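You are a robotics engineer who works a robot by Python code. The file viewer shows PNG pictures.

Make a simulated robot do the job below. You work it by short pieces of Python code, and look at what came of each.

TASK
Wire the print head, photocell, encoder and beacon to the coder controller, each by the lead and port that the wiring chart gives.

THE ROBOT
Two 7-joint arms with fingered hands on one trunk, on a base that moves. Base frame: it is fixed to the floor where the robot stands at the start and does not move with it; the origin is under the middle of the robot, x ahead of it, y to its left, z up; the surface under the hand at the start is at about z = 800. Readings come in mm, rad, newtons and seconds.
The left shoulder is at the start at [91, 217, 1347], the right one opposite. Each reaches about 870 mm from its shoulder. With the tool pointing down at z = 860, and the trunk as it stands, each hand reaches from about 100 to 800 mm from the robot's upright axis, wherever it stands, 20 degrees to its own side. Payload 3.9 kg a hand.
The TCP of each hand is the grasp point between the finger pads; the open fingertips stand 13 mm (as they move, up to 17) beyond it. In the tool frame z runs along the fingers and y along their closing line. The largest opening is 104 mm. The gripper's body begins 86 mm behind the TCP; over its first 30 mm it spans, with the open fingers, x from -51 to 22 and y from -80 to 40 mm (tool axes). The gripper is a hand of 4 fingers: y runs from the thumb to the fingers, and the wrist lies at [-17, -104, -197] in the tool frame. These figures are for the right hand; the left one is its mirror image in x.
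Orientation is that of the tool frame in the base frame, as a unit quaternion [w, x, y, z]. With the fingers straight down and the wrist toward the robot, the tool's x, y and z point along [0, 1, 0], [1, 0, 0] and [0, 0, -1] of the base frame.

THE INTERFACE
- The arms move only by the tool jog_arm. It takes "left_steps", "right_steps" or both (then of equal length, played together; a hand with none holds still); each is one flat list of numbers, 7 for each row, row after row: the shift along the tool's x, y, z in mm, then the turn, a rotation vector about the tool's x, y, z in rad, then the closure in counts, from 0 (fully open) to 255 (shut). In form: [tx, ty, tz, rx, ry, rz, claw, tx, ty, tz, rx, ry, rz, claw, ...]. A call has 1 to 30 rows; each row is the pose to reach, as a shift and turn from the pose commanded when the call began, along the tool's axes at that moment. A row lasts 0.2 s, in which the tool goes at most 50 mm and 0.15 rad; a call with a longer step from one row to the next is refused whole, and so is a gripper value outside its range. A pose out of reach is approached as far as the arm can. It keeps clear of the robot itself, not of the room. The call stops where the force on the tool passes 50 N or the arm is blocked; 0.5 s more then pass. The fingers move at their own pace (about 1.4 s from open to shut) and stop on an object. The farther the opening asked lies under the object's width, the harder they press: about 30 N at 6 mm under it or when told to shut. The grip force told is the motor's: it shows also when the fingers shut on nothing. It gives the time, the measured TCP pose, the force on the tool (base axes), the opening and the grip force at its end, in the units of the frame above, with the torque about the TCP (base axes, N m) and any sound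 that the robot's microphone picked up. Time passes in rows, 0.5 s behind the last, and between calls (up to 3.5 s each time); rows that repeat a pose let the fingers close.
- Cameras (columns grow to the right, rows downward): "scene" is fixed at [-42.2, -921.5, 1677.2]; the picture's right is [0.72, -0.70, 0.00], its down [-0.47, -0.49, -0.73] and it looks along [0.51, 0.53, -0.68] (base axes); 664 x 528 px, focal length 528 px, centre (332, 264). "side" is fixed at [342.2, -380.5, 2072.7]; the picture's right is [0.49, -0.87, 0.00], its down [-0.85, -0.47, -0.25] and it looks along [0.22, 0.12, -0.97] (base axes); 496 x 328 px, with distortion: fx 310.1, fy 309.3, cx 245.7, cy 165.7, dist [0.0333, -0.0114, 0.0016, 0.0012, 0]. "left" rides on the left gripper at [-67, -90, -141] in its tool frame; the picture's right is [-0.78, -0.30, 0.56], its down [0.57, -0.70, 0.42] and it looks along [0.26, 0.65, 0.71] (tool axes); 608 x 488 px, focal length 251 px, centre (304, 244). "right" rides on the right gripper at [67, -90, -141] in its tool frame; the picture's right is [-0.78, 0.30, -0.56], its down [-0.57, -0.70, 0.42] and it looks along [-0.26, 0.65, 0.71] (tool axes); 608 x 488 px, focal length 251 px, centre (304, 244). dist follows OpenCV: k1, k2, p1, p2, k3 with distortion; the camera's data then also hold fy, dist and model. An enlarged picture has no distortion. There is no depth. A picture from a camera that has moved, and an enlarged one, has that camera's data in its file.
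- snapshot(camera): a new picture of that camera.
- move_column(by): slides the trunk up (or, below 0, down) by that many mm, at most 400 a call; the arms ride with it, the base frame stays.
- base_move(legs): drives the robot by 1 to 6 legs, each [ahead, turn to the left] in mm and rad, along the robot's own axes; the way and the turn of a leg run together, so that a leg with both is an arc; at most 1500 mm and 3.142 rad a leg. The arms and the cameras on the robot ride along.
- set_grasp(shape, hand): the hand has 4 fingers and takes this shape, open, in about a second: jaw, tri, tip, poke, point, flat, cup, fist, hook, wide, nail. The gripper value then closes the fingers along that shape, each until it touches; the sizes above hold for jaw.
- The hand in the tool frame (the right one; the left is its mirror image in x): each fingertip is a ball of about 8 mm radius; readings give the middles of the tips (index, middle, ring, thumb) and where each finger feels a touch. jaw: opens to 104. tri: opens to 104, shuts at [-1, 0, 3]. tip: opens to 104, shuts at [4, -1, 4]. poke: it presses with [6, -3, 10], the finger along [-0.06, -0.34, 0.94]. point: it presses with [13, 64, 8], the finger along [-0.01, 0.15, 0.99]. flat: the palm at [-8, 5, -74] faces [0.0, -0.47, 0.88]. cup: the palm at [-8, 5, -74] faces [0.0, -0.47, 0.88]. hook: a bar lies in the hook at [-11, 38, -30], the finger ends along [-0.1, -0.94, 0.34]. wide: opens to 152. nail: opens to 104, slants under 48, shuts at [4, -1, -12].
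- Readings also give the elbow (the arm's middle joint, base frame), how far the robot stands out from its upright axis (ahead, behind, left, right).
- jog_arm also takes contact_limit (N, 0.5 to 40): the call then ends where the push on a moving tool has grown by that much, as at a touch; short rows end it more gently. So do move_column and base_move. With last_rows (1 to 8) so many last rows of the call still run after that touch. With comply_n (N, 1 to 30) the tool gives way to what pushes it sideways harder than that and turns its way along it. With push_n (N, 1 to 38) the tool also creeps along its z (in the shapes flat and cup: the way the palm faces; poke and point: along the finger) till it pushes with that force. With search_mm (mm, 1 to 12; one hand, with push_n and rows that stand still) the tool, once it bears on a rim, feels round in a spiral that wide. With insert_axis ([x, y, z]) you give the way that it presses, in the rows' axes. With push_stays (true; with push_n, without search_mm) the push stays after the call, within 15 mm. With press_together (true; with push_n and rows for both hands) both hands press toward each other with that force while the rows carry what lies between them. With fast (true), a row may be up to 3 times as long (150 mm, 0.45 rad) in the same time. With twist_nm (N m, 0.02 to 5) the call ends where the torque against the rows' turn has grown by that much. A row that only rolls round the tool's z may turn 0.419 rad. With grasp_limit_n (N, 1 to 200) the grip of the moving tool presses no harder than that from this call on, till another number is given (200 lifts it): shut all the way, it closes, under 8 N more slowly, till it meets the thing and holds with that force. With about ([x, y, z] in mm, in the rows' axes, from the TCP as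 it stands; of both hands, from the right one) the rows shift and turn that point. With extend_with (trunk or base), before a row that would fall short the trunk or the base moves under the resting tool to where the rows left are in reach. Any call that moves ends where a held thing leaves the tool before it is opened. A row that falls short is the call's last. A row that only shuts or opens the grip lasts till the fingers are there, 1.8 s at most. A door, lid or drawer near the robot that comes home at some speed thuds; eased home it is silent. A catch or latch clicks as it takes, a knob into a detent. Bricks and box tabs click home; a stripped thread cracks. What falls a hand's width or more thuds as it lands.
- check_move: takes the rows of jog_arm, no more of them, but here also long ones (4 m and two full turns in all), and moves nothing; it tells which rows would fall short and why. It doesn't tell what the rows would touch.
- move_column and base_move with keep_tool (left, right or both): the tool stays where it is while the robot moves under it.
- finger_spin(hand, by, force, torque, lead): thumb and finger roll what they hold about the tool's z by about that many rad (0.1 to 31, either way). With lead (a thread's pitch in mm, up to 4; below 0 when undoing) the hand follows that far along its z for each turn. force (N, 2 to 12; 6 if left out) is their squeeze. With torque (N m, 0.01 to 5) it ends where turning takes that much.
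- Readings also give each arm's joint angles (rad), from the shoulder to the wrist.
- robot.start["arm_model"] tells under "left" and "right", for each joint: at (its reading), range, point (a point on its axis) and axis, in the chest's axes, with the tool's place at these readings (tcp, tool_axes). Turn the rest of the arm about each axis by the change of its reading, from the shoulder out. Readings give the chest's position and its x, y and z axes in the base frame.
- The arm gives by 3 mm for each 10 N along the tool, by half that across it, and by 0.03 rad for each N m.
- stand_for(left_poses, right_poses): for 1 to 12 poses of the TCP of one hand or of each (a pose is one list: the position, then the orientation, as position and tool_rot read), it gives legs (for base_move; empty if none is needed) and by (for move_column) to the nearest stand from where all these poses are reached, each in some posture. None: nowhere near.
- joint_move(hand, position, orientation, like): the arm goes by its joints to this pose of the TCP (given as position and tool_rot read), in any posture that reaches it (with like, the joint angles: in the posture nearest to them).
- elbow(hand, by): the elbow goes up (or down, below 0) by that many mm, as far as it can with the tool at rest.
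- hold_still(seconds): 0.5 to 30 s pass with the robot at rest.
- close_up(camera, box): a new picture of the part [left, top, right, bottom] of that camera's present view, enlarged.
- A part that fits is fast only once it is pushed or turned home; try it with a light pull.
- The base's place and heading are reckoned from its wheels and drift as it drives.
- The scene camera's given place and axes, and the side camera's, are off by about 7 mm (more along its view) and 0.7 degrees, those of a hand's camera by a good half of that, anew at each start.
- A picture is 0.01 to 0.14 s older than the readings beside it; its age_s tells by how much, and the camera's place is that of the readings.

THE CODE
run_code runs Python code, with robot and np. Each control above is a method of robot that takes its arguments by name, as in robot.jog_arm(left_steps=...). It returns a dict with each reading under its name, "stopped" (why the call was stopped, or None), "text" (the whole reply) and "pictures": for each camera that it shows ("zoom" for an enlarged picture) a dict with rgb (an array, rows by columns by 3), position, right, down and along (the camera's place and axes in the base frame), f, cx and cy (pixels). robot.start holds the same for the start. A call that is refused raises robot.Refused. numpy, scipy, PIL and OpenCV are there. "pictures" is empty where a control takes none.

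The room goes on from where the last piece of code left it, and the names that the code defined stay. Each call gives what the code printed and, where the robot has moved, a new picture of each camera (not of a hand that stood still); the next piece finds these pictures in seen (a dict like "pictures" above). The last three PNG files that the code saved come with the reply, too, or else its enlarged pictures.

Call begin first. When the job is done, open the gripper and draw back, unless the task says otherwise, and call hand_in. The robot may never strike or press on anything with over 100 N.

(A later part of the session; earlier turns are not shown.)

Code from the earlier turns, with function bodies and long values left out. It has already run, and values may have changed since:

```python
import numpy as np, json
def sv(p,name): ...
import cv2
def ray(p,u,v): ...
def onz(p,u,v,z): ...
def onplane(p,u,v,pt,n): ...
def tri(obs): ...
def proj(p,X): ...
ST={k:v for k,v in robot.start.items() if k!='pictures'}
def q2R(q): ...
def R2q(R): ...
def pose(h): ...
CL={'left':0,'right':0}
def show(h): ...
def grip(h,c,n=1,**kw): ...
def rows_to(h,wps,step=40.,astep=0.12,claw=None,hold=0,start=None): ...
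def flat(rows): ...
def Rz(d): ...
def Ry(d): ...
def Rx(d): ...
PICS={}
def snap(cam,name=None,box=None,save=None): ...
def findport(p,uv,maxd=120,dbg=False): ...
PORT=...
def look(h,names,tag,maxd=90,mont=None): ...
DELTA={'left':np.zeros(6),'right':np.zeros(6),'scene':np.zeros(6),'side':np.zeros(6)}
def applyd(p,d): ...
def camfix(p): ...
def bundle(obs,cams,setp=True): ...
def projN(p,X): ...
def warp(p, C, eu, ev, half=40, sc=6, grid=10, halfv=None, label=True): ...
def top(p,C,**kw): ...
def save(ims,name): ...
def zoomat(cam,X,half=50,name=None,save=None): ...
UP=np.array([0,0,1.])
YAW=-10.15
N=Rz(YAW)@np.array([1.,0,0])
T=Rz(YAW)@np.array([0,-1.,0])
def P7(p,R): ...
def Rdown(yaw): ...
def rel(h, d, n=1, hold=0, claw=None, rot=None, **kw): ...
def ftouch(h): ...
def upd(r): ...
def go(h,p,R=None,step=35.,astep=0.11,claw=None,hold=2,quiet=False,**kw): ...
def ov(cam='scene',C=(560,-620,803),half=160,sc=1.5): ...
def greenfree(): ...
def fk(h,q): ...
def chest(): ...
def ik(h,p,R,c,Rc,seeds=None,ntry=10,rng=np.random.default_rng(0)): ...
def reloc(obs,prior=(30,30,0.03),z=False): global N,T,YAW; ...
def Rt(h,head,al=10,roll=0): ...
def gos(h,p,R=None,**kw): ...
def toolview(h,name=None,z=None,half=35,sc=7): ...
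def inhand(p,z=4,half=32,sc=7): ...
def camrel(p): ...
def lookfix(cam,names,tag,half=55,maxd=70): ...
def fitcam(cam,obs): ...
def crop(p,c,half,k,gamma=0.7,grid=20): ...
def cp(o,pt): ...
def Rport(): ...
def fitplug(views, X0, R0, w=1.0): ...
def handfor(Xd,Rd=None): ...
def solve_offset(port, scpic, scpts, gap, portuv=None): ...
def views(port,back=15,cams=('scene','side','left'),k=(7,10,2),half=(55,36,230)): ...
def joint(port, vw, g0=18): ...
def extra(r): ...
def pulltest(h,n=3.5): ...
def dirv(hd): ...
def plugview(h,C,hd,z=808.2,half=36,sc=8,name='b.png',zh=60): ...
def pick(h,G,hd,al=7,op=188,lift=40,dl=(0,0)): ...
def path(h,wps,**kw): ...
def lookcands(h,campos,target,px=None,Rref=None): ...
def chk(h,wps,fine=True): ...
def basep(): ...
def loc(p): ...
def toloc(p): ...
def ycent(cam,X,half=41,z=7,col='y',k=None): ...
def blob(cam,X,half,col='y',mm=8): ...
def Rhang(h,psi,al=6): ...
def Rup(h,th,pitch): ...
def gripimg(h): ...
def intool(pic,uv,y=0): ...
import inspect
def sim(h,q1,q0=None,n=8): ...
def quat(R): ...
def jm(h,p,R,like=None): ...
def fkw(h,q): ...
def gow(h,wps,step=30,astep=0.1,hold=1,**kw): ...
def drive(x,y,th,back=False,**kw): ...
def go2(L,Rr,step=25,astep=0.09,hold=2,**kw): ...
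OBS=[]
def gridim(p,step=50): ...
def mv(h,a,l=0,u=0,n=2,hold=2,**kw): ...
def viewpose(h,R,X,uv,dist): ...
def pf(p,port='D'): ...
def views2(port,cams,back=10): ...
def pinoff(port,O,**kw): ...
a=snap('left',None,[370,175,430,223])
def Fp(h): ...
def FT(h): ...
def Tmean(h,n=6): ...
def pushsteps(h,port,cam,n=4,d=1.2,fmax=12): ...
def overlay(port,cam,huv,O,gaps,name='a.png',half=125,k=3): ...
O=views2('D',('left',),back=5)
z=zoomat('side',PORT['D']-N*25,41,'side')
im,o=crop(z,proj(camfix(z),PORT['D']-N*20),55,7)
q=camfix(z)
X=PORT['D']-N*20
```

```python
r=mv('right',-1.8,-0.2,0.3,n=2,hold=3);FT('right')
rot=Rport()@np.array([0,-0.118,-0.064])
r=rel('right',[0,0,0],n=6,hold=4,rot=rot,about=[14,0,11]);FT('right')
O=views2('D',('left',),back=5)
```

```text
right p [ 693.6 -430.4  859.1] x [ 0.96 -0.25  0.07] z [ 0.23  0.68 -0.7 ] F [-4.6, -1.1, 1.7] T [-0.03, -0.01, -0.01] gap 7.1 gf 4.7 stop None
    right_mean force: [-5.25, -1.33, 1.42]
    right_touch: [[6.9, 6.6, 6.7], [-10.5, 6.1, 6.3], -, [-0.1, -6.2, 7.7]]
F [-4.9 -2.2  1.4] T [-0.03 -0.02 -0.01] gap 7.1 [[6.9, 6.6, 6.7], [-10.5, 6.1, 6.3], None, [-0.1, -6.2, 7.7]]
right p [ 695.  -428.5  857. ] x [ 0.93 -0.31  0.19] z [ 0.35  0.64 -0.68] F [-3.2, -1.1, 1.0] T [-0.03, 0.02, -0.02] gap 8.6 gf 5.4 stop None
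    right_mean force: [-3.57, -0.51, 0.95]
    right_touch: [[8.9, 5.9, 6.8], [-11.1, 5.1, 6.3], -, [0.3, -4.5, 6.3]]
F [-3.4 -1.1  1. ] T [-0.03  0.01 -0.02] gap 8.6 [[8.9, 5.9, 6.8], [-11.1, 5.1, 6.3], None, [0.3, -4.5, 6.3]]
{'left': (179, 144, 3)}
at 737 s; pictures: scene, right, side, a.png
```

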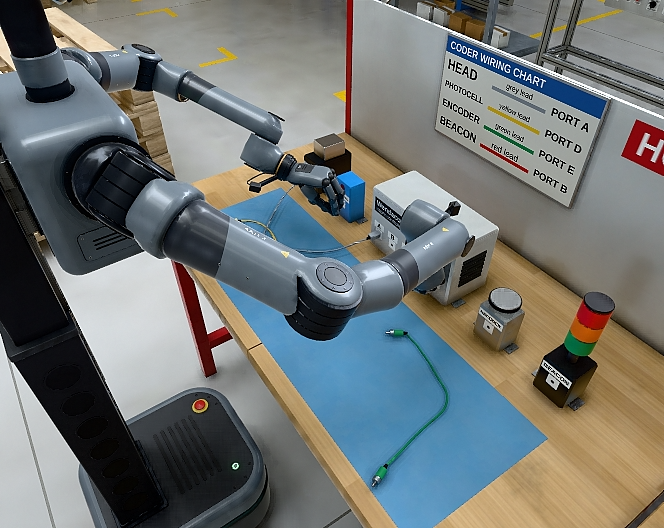

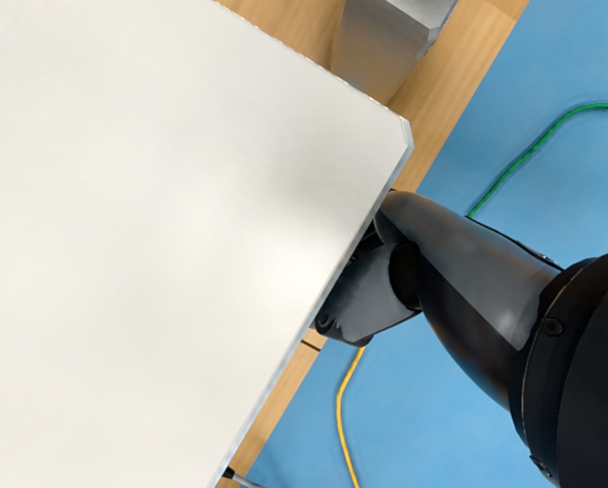

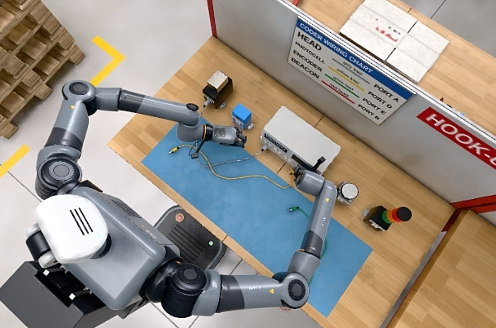

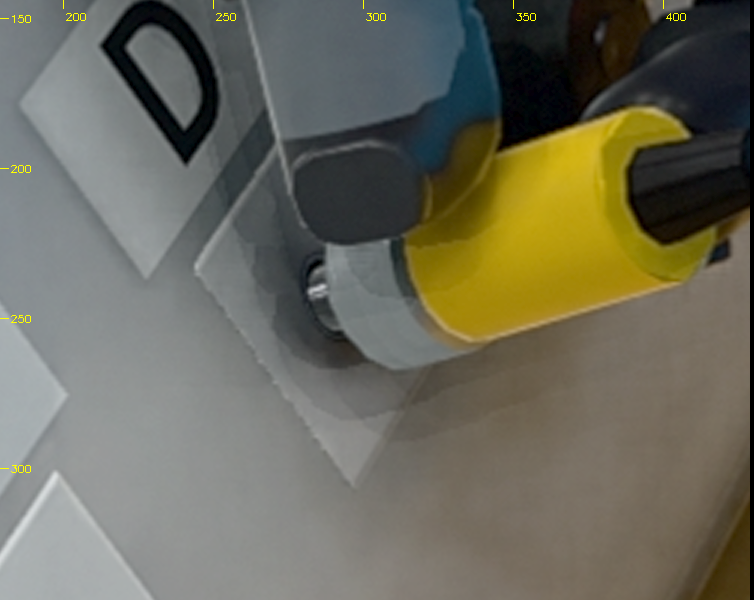

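```python
p,R=pose('right')
d=R.T@(-N*6.5)+np.array([0,0,7.])-R.T@N*((R[:,2]@N)*7)
print(d,Rport().T@R@d)
c=208
rows=[[0,0,0,0,0,0,c]]+[list(d*s)+[0,0,0,c] for s in(0.5,1,1)]
CL['right']=c
r=upd(robot.jog_arm(right_steps=flat(rows)));show('right');print(extra(r))
O=views2('D',('left','side'),back=15)
```

```text
[-7.88 -0.29  5.14] [-6.5   4.85 -4.79]
right p [ 689.6 -422.5  851.2] x [ 0.93 -0.31  0.19] z [ 0.35  0.64 -0.68] F [-0.9, 0.6, -0.6] T [0.0, 0.01, 0.0] gap 19.9 gf 0.0 stop None
['time_s: 739.4']
{'left': (176, 141, 3), 'side': (211, 131, 10)}
at 739 s; pictures: scene, right, side, a.png, b.png
```

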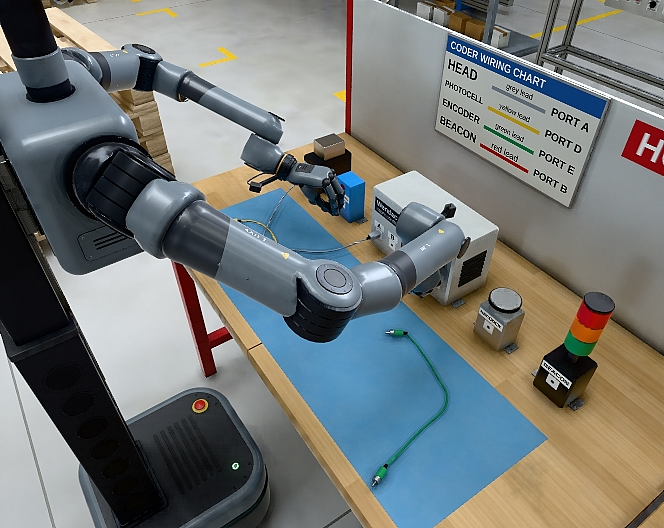

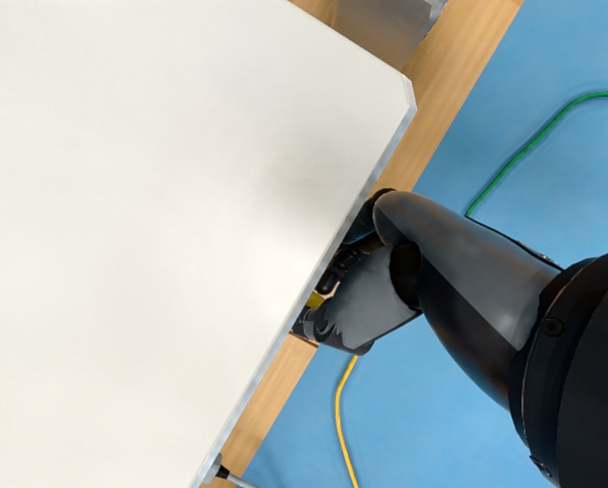

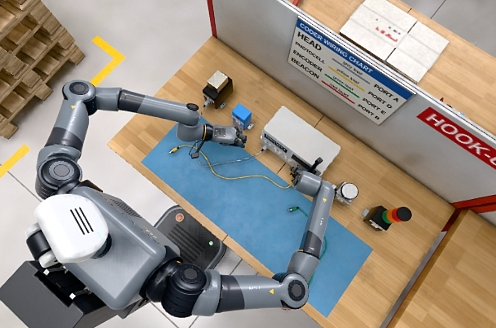

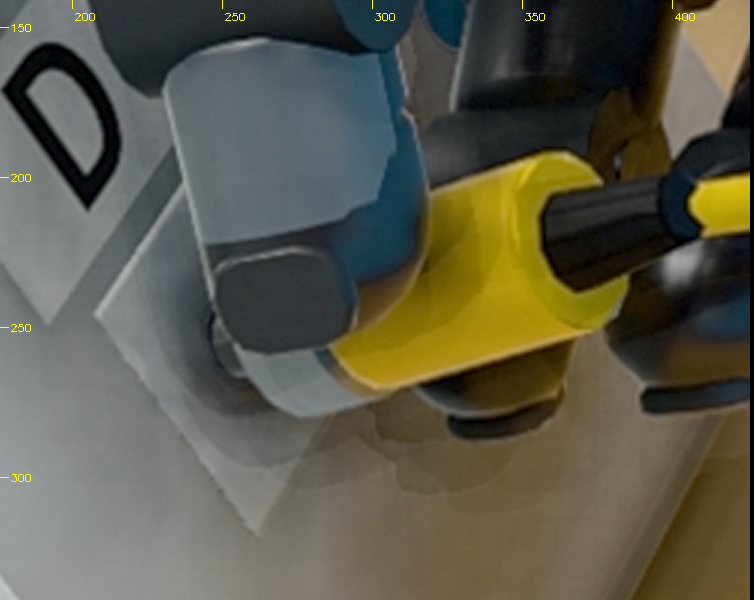

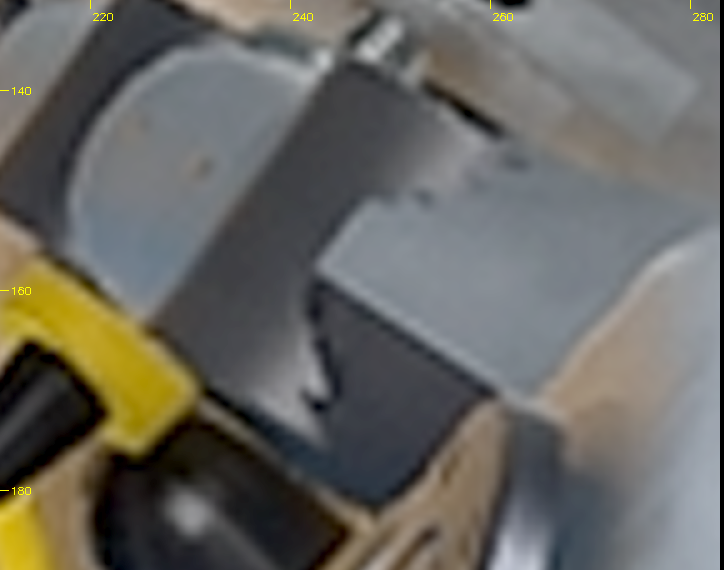

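```python
r=grip('right',255,n=4,grasp_limit_n=20);show('right');FT('right')
O=views2('D',('left','side'),back=20)
```

```text
right p [ 689.6 -423.   851.6] x [ 0.93 -0.31  0.19] z [ 0.35  0.64 -0.68] F [-0.5, -1.3, -0.1] T [-0.01, 0.02, -0.01] gap 8.8 gf 19.9 stop None
F [ 0.2 -0.6  0.3] T [-0.01  0.02 -0.01] gap 8.8 [[8.0, 7.1, 4.4], [-11.3, 4.9, 2.9], None, [-1.2, -8.3, 3.6]]
{'left': (181, 144, 3), 'side': (213, 130, 10)}
at 741 s; pictures: scene, right, side, a.png, b.png
```

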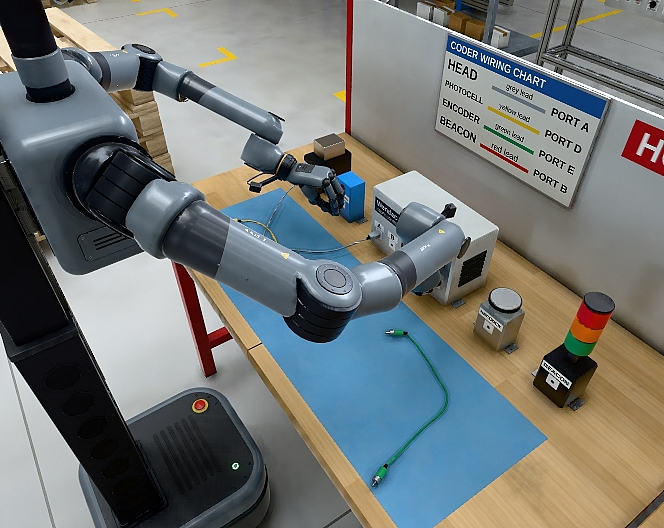

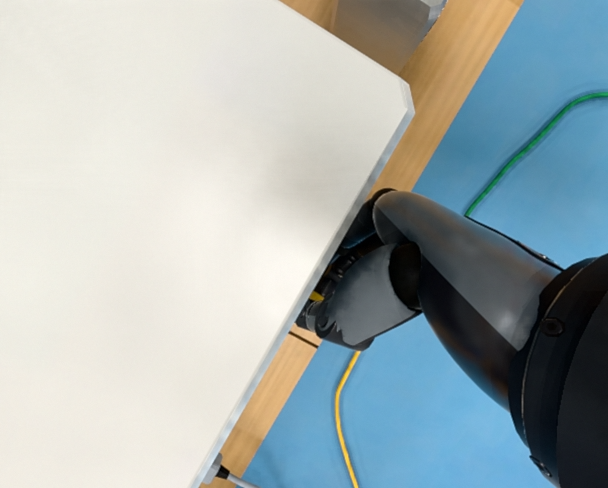

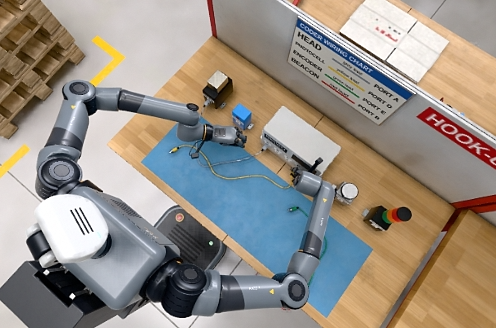

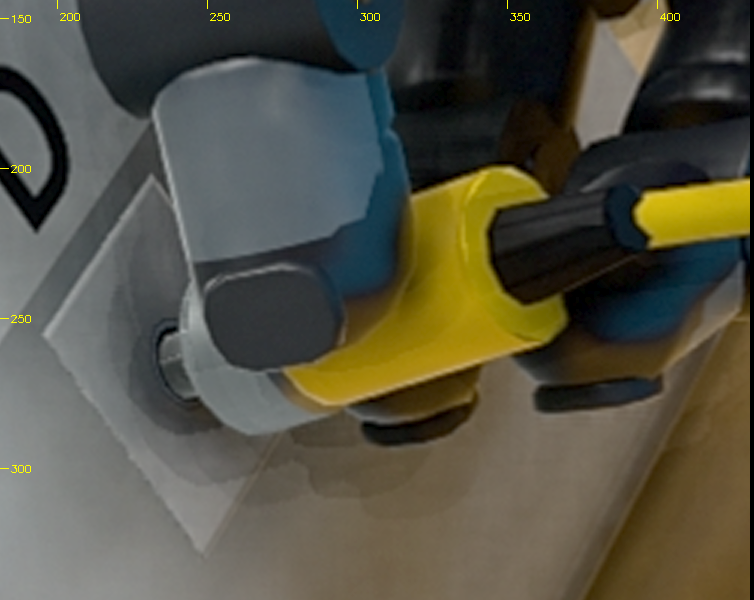

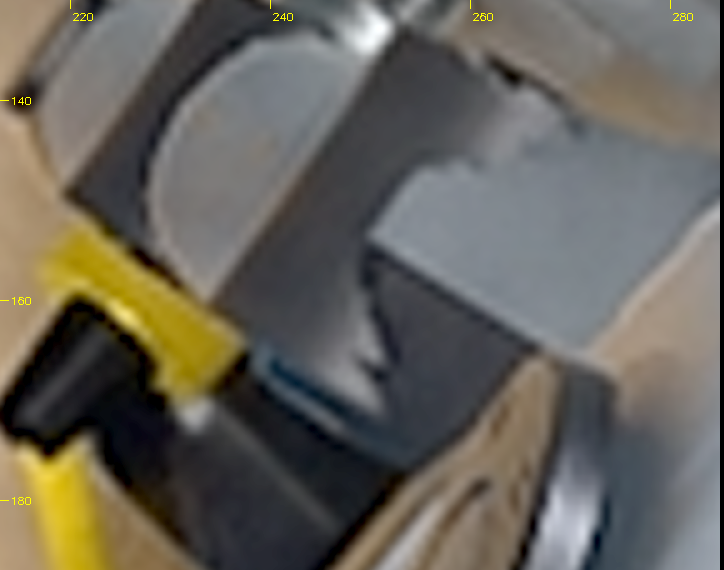

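```python
r=rel('right',[0,0,0],n=3,hold=3,rot=Rport()@np.array([0,0.055,0]),about=[22,0,8]);FT('right')
r=pushsteps('right','D','left',n=6,d=1.3,fmax=15)
```

```text
right p [ 688.9 -424.3  853.1] x [ 0.94 -0.31  0.14] z [ 0.32  0.65 -0.69] F [0.6, -1.9, 0.2] T [-0.02, 0.04, -0.02] gap 8.8 gf 19.9 stop None
    right_mean force: [0.81, -1.66, -0.08]
    right_touch: [[8.0, 7.1, 5.3], [-10.7, 4.7, 2.6], -, [-0.9, -7.9, 2.6]]
F [ 1.1 -1.5 -0.1] T [-0.03  0.04 -0.02] gap 8.8 [[8.0, 7.1, 5.3], [-10.7, 4.7, 2.6], None, [-0.9, -7.9, 2.6]]
F [-1.2 -2.1  0.1] T [-0.02  0.01 -0.03] gap 8.8 [[7.6, 7.8, 4.7], [-10.3, 4.8, 2.5], None, [-1.3, -8.7, 2.5]]
   None []
F [-5.8 -1.1  0.1] T [ 0.    0.04 -0.03] gap 8.9 [[7.5, 6.6, 5.4], [-11.9, 5.1, 2.7], None, [-0.7, -7.7, 3.3]]
   None []
F [-6.8 -1.4  0.1] T [-0.01  0.02  0.  ] gap 8.9 [[7.5, 7.3, 4.5], [-11.2, 5.2, 2.6], None, [-0.4, -8.0, 3.1]]
   None []
F [-8.9 -1.9  0.3] T [-0.01  0.01 -0.02] gap 8.8 [[8.7, 7.7, 4.3], [-11.1, 4.3, 2.9], None, [-1.4, -8.7, 3.5]]
   None []
F [-9.6 -2.3  0.7] T [ 0.01 -0.02  0.01] gap 8.9 [[7.7, 7.1, 4.7], [-11.3, 4.6, 2.9], None, [-1.4, -8.3, 3.3]]
   None []
F [-9.5 -2.3  0.7] T [-0.03 -0.01  0.02] gap 8.9 [[7.5, 7.3, 5.3], [-10.7, 5.4, 2.3], None, [-0.8, -8.3, 2.8]]
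   None []
at 751 s; pictures: scene, right, side, a.png
```

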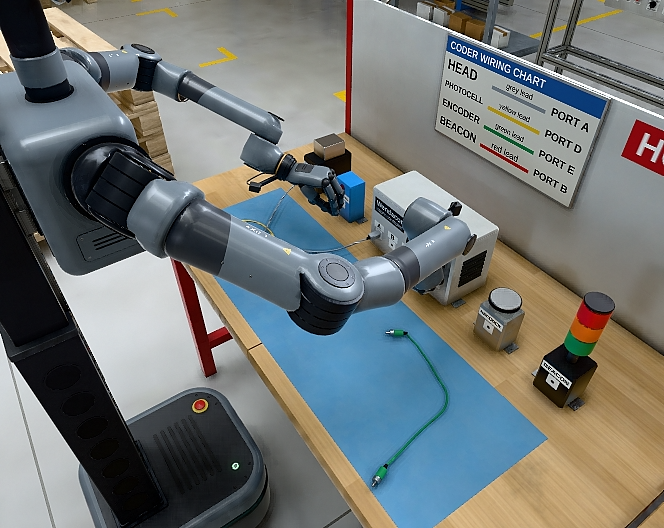

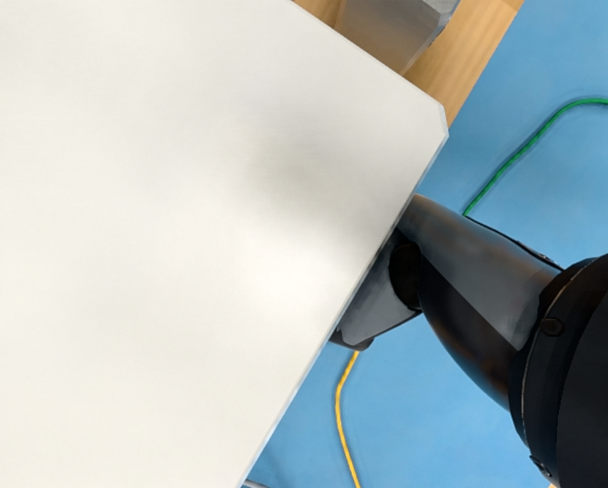

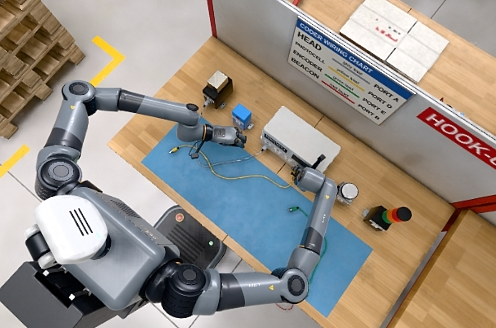

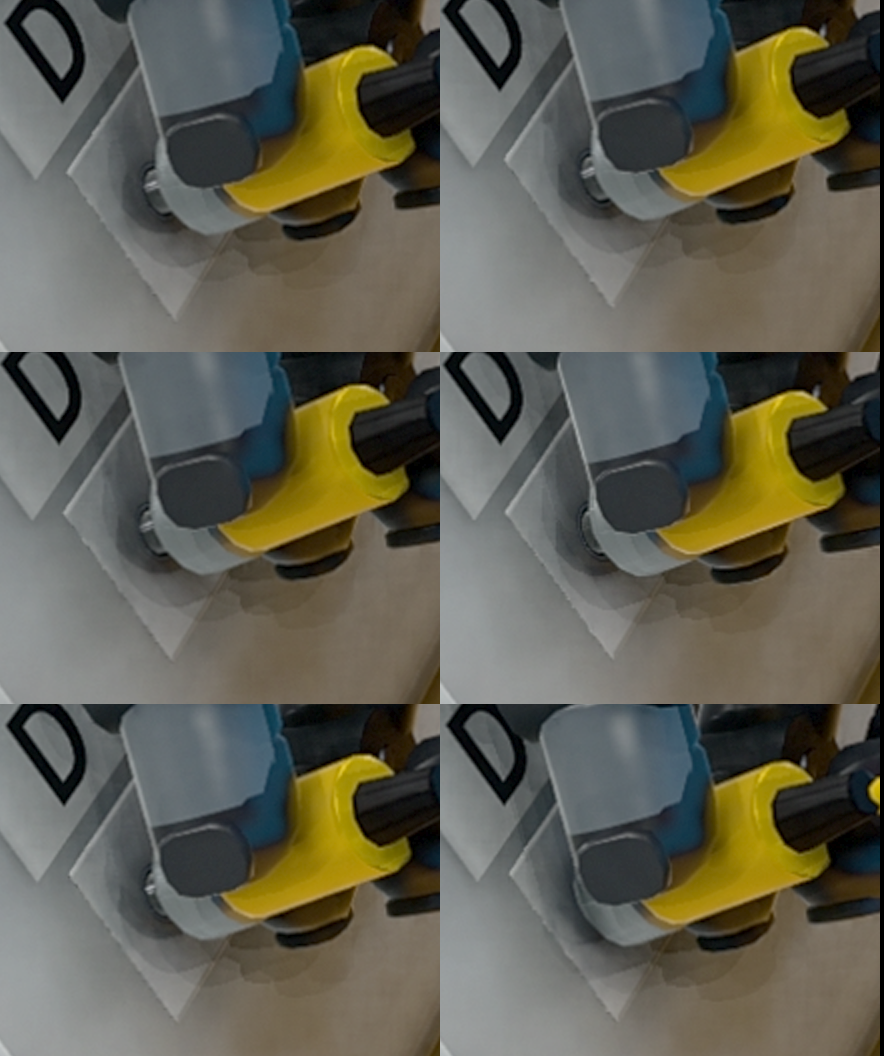

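```python
r=mv('right',0,-0.4,0.1,n=1,hold=1)
r=pushsteps('right','D','left',n=6,d=1.3,fmax=17)
```

```text
right p [ 693.9 -424.   851.4] x [ 0.94 -0.31  0.14] z [ 0.31  0.65 -0.7 ] F [-10.3, 0.3, 0.5] T [-0.04, 0.01, -0.01] gap 8.9 gf 20.3 stop None
    right_touch: [[7.9, 7.5, 5.7], [-11.2, 5.3, 1.6], -, [-1.8, -8.1, 2.7]]
F [-9.9 -1.5  0.1] T [-0.    0.02 -0.01] gap 8.9 [[8.3, 7.1, 5.1], [-11.3, 4.6, 1.8], None, [-1.2, -8.5, 2.8]]
   None ['heard: snap']
at 753 s; pictures: scene, side, a.png
```

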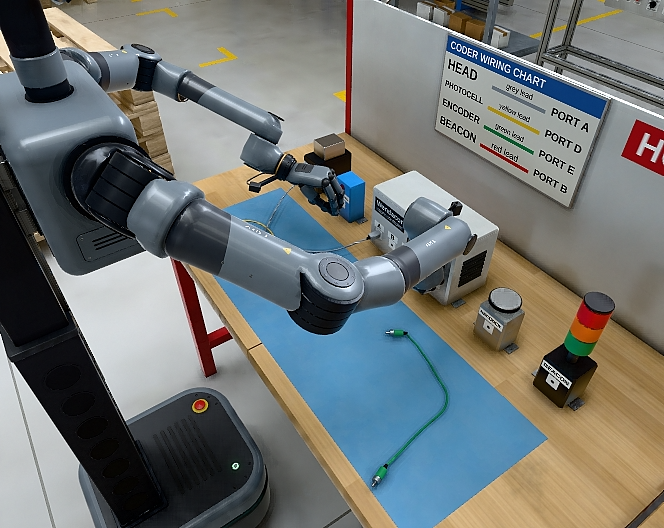

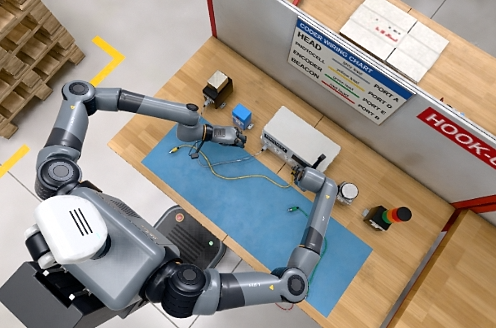

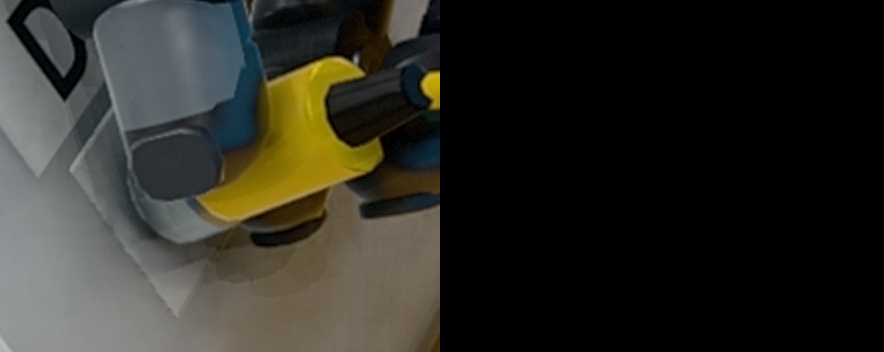

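```python
r=pushsteps('right','D',None,n=2,d=1.2,fmax=13)
r=mv('right',-4,n=4,hold=3);FT('right')
pulltest('right');FT('right')
r=grip('right',198,n=2)
p,R=pose('right')
r=rel('right',-R[:,2]*30-N*3,n=4,hold=1)
r=mv('right',-50,0,50,n=3)
O=views2('D',('left','side'),back=15)
```

```text
F [-11.   -1.4   0.4] T [-0.01  0.01  0.04] gap 7.9 [[7.8, 7.1, 4.8], [-11.6, 5.3, 2.6], None, [-1.4, -8.7, 2.8]]
   None []
F [-12.9  -2.2   0.7] T [-0.02  0.03  0.04] gap 7.9 [[7.5, 7.5, 4.6], [-11.1, 5.1, 2.9], None, [-1.4, -8.0, 3.3]]
   None []
right p [ 695.4 -426.2  852.2] x [ 0.94 -0.31  0.14] z [ 0.32  0.64 -0.7 ] F [-6.6, -1.9, -1.0] T [-0.05, 0.0, 0.09] gap 7.8 gf 20.5 stop None
    right_mean force: [-7.13, -1.7, -0.85]
    right_touch: [[7.8, 7.5, 5.2], [-11.2, 4.5, 2.5], -, [0.1, -7.8, 2.7]]
F [-6.7 -2.9 -0.8] T [-0.05 -0.01  0.09] gap 7.8 [[7.8, 7.5, 5.2], [-11.2, 4.5, 2.5], None, [0.1, -7.8, 2.7]]
pull 6.3 N after 7 steps; moved -2.7 ['time_s: 764.1']
right p [ 693.5 -424.5  854.1] x [ 0.94 -0.31  0.14] z [ 0.32  0.65 -0.69] F [2.1, -2.4, 0.8] T [-0.02, 0.03, -0.03] gap 8.6 gf 20.5 stop None
    right_touch: [[8.3, 7.9, 5.1], [-11.5, 5.9, 3.0], -, [-0.1, -8.6, 4.2]]
F [ 6.3 -2.1  0.3] T [-0.03  0.03 -0.03] gap 8.6 [[8.3, 7.9, 5.1], [-11.5, 5.9, 3.0], None, [-0.1, -8.6, 4.2]]
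right p [ 683.1 -443.6  874. ] x [ 0.94 -0.31  0.14] z [ 0.32  0.65 -0.7 ] F [-0.4, 0.1, 0.1] T [0.01, 0.0, 0.0] gap 23.9 gf 0.0 stop None
right p [ 633.1 -433.5  922.2] x [ 0.94 -0.31  0.14] z [ 0.32  0.65 -0.69] F [0.2, -0.5, -0.3] T [-0.03, -0.02, -0.04] gap 23.9 gf 0.0 stop None
    right_mean force: [-0.08, -0.1, 0.27]
{'left': (181, 142, 3), 'side': (211, 131, 10)}
at 769 s; pictures: scene, right, side, a.png, b.png
```

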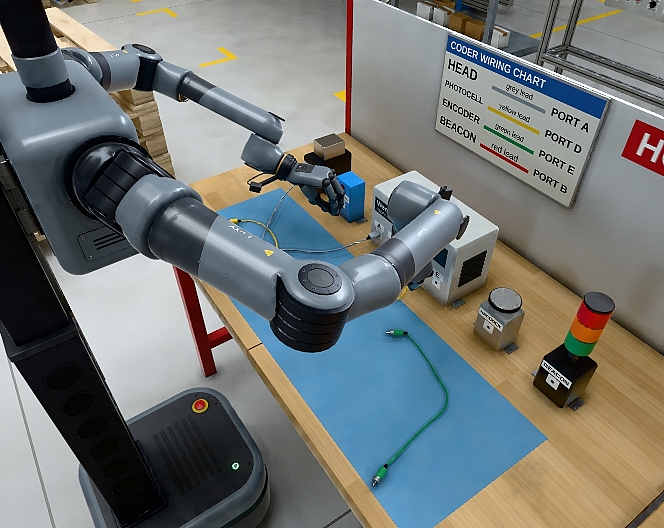

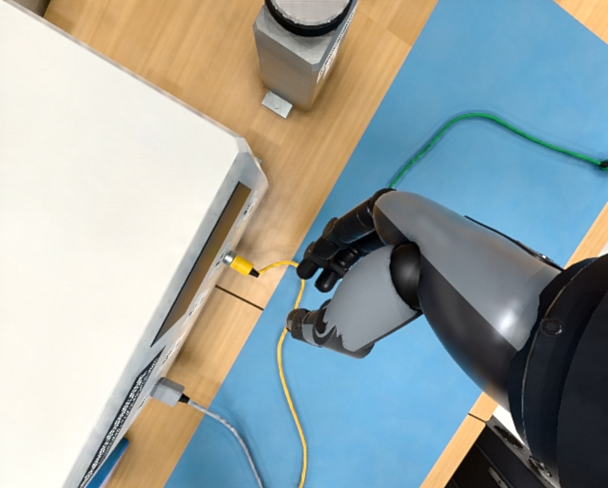

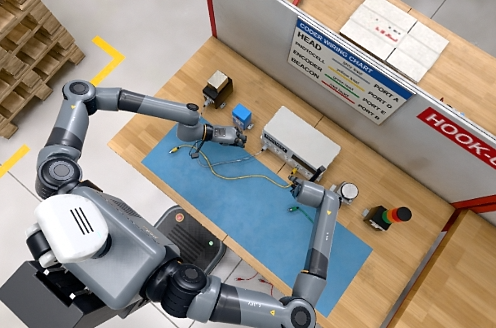

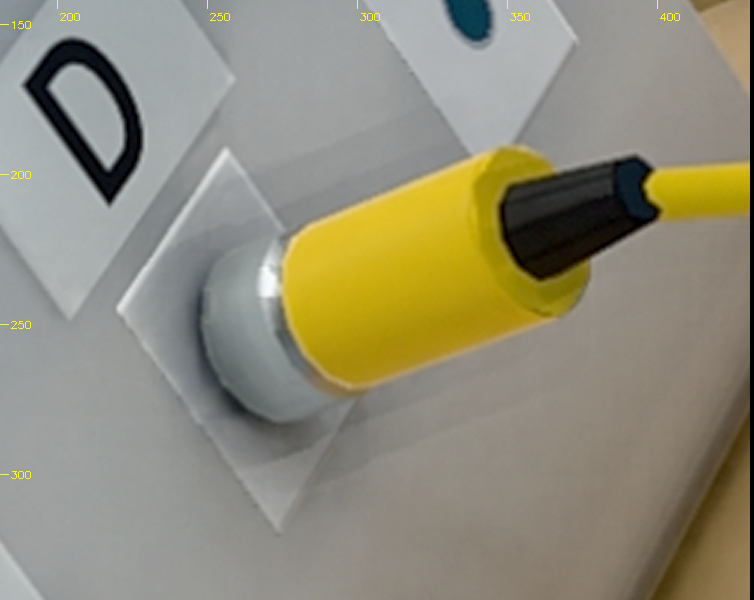

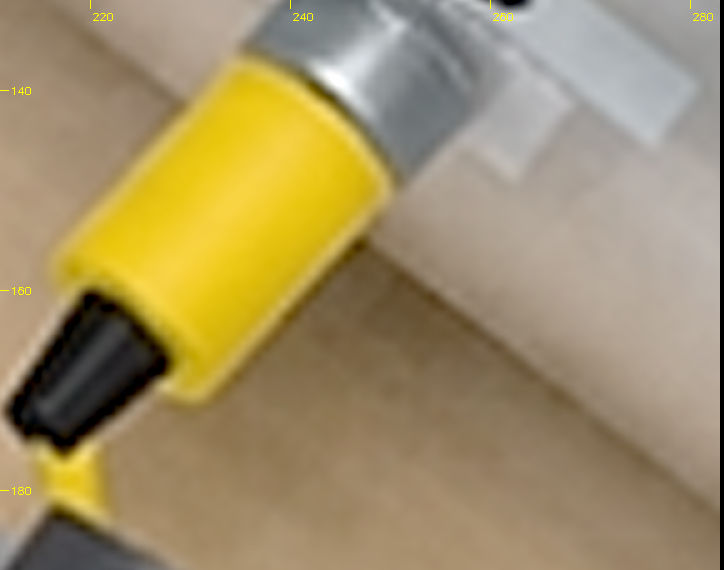

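```python
overlay('D','left',(252,340),O,[0,0.7,1.5,2.5],name='a.png')
r=gos('right',pose('right')[0]+UP*100-N*40+T*60,step=35)
r=gos('left',np.array([560,60,1010.]),Rt('left',YAW,6,10),step=35,astep=0.12)
a=zoomat('side',[570,40,808],60,'s');save([top(a,[580,0,805]) if False else a['rgb']],'b.png')
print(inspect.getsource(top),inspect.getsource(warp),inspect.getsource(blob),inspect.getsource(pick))
```

```text
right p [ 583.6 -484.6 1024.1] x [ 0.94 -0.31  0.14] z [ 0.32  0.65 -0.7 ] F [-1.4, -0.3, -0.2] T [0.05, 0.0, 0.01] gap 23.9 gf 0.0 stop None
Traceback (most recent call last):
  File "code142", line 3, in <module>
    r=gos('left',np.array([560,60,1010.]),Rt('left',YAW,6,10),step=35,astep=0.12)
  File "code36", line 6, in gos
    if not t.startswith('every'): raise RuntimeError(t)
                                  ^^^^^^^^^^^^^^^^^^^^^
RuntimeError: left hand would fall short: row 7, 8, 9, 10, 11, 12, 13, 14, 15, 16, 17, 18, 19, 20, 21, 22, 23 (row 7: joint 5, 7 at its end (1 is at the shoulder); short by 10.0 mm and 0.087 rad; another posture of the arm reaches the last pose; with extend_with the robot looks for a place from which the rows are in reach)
at 770 s; pictures: scene, right, side, a.png
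```

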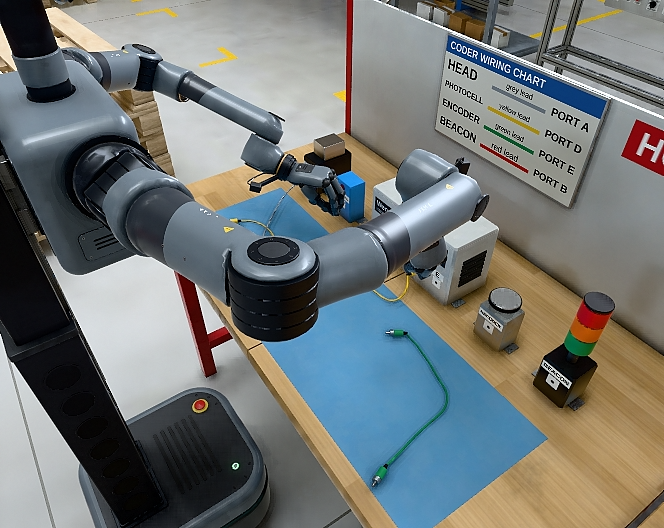

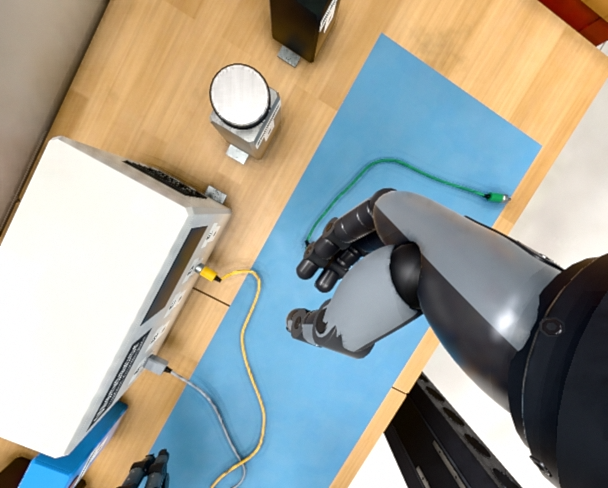

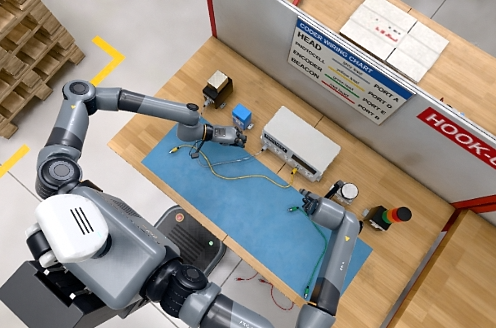

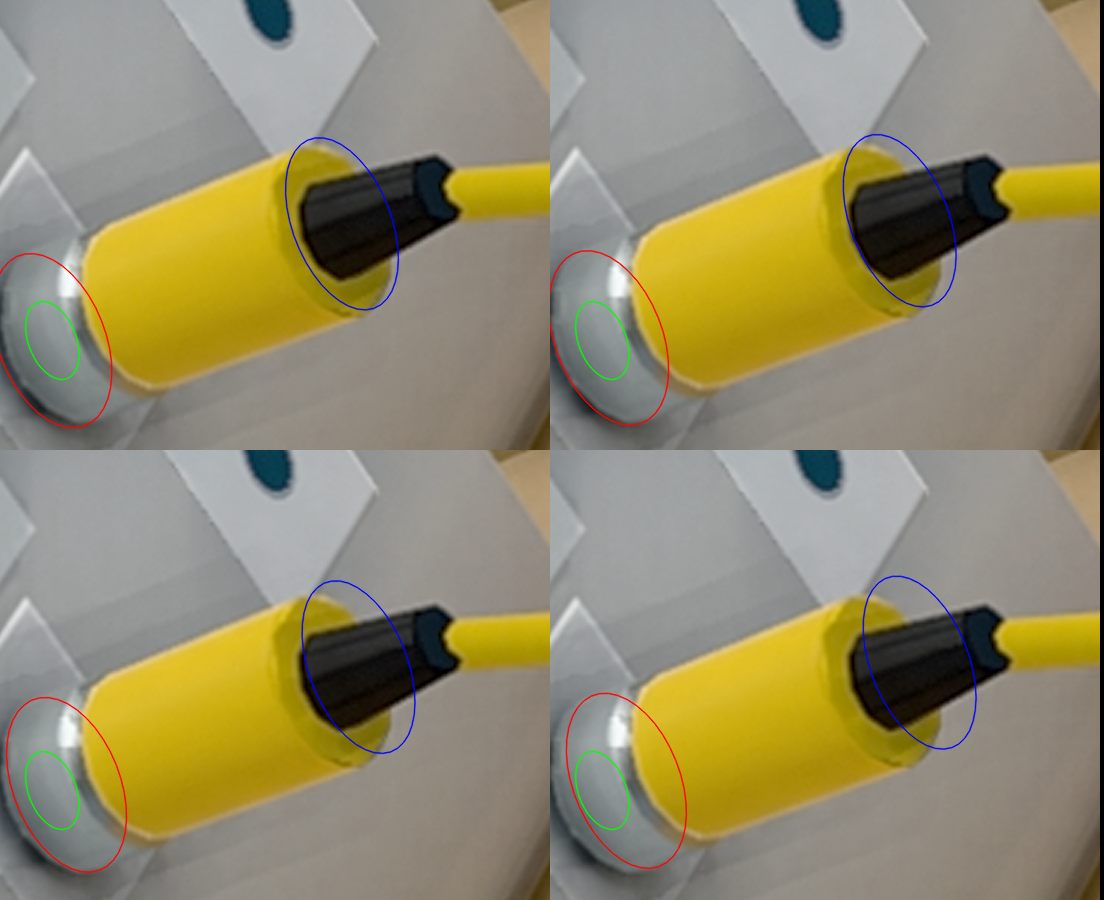

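```python
print(ST['left_joint angles'],ST['right_joint angles'])
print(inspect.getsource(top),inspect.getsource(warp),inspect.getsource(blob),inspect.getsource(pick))
a=zoomat('side',[570,40,808],60,'s');b=zoomat('scene',[570,40,808],60,'s2')
save([warp(a,np.array([570,40,808.]),np.array([0,-1.,0]),np.array([1.,0,0]),half=110,sc=3,grid=20),warp(b,np.array([570,40,808.]),np.array([0,-1.,0]),np.array([1.,0,0]),half=110,sc=3,grid=20)],'b.png')
```

```text
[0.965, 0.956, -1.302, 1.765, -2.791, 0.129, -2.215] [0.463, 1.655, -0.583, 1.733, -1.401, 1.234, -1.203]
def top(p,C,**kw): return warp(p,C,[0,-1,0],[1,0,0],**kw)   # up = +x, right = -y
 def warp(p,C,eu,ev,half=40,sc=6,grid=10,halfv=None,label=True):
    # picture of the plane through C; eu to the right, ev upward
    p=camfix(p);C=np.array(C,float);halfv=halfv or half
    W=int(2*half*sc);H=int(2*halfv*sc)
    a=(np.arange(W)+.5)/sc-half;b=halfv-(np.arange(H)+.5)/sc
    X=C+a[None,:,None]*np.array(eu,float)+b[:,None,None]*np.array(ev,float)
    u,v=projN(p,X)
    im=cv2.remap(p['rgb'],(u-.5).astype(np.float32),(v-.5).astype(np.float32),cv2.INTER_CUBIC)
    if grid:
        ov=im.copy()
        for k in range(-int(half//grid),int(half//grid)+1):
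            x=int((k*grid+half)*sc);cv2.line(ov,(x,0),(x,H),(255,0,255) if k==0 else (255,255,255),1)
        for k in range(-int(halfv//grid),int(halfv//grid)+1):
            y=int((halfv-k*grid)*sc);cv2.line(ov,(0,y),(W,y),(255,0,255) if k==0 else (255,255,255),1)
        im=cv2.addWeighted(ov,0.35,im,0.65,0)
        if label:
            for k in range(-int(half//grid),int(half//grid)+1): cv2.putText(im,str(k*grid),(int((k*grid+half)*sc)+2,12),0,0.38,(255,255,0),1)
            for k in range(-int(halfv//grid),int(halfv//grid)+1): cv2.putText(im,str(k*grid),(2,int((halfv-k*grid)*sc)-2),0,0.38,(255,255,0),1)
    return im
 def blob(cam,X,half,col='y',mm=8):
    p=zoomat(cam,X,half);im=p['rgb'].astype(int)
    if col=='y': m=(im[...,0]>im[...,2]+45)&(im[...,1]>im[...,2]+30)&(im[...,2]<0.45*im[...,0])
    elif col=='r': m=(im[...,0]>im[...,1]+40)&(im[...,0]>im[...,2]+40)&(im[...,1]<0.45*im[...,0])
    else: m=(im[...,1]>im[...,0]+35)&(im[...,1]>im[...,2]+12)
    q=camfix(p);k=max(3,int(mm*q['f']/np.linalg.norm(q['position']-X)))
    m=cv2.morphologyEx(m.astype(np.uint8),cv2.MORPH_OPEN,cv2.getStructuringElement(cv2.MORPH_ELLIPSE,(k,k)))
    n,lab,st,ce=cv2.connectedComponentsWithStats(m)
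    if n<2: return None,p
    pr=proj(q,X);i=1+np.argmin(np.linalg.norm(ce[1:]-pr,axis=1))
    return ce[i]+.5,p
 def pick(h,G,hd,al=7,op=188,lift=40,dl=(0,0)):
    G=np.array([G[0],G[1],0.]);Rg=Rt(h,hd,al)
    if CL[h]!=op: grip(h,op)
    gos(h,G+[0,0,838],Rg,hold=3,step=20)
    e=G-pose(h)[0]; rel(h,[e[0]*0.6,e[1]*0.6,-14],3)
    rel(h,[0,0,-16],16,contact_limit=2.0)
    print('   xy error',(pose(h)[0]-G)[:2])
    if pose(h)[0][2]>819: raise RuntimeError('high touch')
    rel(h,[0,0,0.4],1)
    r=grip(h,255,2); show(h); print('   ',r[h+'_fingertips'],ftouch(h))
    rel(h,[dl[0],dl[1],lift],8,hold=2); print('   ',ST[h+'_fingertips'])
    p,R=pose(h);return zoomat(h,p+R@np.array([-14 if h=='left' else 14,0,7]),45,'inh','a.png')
at 770 s; pictures: b.png
```

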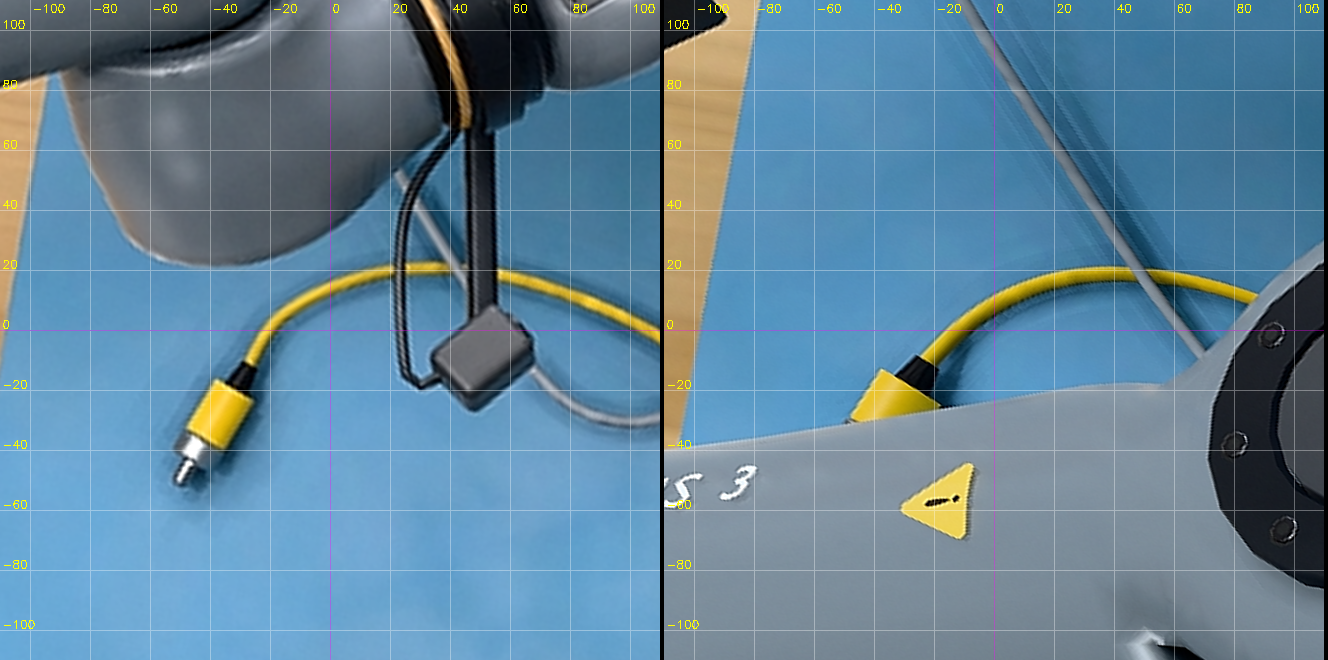

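```python
X=PORT['D']-N*80-UP*20
a=zoomat('side',X,41,'s');l=zoomat('left',X,70,'l')
ia=warp(a,X,-T*-1,N,half=70,sc=4,grid=10)
il=warp(l,X,-N,UP,half=70,sc=4,grid=10)
save([ia,il],'a.png')
print(pf(X),pf(camfix(a)['position']),pf(camfix(l)['position']))
```

```text
[-80.   0. -20.] [-371.  -24. 1222.] [-221.  299.  128.]
at 770 s; pictures: a.png
```

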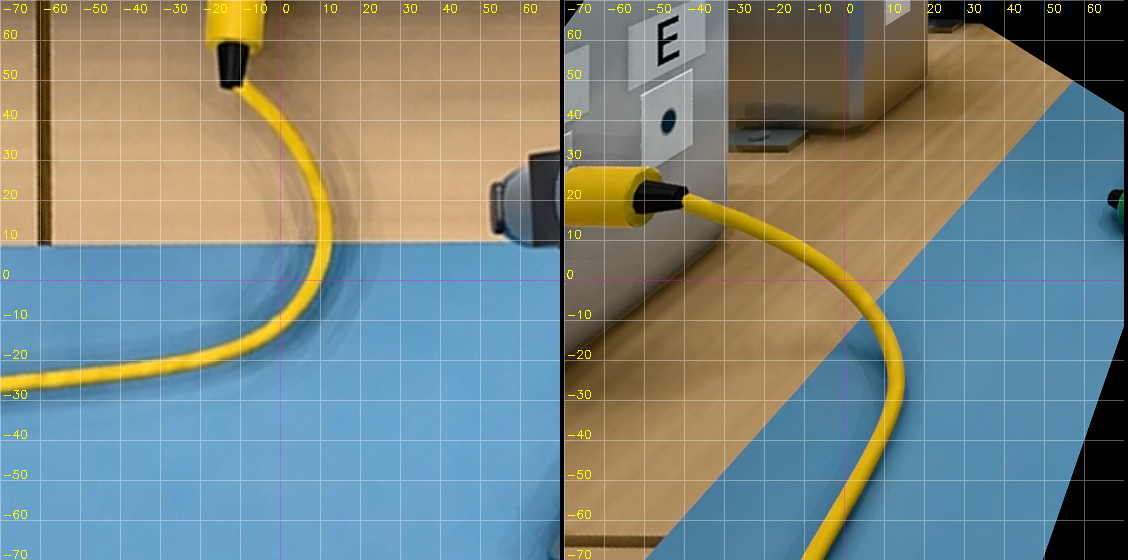

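```python
OBSf=OBS;OBS=[]
lookfix('side',['photo','B','C','E','enc','bea'],'s',half=41,maxd=110)
fitcam('side',[o for o in OBS if o['h']=='side'])
OBS=[];lookfix('scene',['photo','B','C','E','enc','bea'],'s',maxd=70)
if len(OBS)>=2: fitcam('scene',OBS)
OBS=OBSf
def ymask(p):
    im=p['rgb'].astype(int);return ((im[...,0]>im[...,2]+70)&(im[...,2]<0.35*im[...,0])&(im[...,1]>0.68*im[...,0])).astype(np.uint8)
ma,ml=ymask(a),ymask(l)
da,dl_=[cv2.distanceTransform(m,cv2.DIST_L2,5) for m in(ma,ml)]
g=np.mgrid[-130:-35:1.,-60:40:1.,-50:8:1.].reshape(3,-1).T;Xs=PORT['D']+g@Rport().T
def samp(p,d,Xs):
    u,v=projN(camfix(p),Xs);u=u.astype(int);v=v.astype(int);ok=(u>=0)&(v>=0)&(u<d.shape[1])&(v<d.shape[0]);o=np.zeros(len(Xs));o[ok]=d[v[ok],u[ok]];return o
s=np.minimum(samp(a,da,Xs)/2.5,samp(l,dl_,Xs)/5)
pts=g[s>0.6]
for n0 in range(-40,-125,-6):
    k=pts[(pts[:,0]<=n0)&(pts[:,0]>n0-6)]
    if len(k): print(n0,k.mean(0).round(),k.std(0).round(),len(k))
```

```text
{'B': array([-18.6, -59.8]), 'C': array([89.3, 20.5]), 'E': array([-33.8, -74. ])}
[ 1.49  3.74 -1.49] [-1.54  0.42  1.39] [ -0.    0.  -73.7 -56.4  12.    6.5]
{'E': array([-3.4, -7.4]), 'enc': array([-1.4, -8.3]), 'bea': array([ 2.7, -7.7])}
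[-0.68  0.22 12.25] [ 0.43 -0.37  0.3 ] [-0.1 -0.1  0.1  0.2 -0.1 -0.1]
-40 [-43. -24. -17.] [2. 4. 3.] 240
-46 [-47. -24. -19.] [1. 4. 3.] 147
-58 [-61. -29. -30.] [2. 2. 3.] 100
-64 [-66. -36. -42.] [2. 2. 4.] 121
-70 [-70. -39. -49.] [0. 1. 1.] 12
at 770 s; pictures: 1162_zoom.png, 1163_zoom.png, 1164_zoom.png
```

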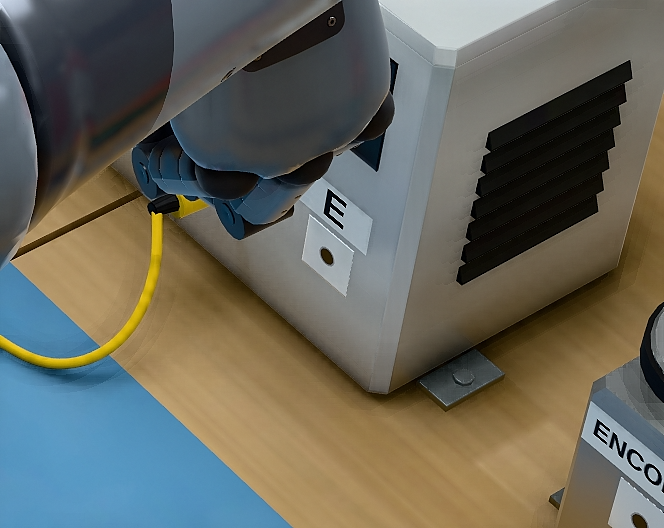

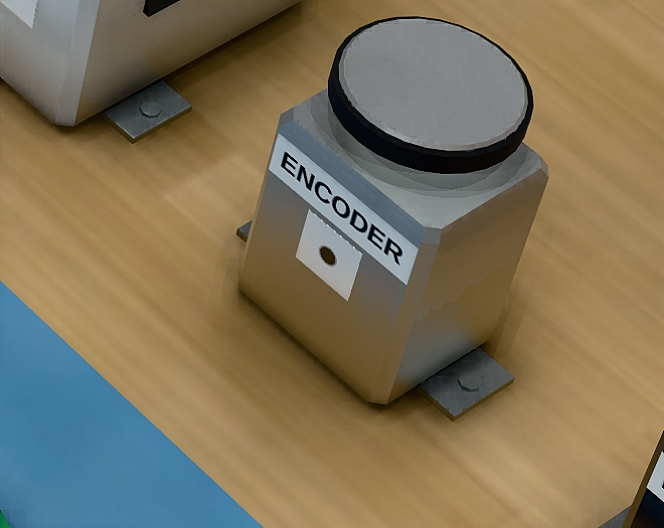

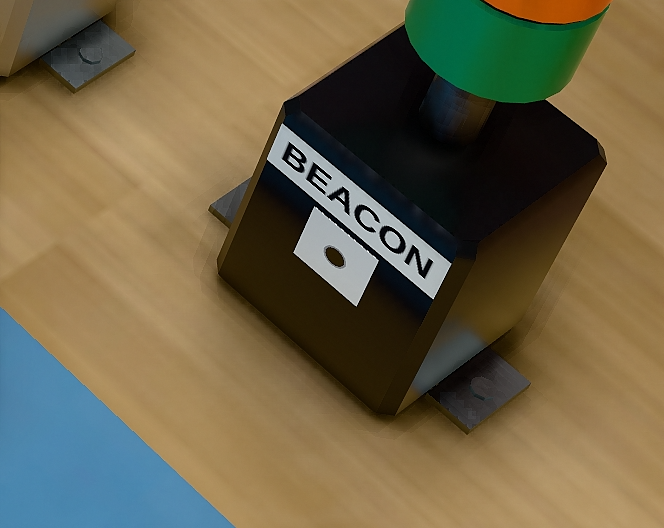

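```python
DELTA['side']=np.zeros(6)
SZ={};ims=[]
for n in['photo','B','C','E','enc','bea']:
    z=zoomat('side',PORT[n],41);SZ[n]=z;im,o=crop(z,proj(camfix(z),PORT[n]),100,2,grid=50);z['o']=o;ims.append(im)
save([np.vstack([np.hstack(ims[:3]),np.hstack(ims[3:])])],'a.png')
```

```text
at 770 s; pictures: a.png
```

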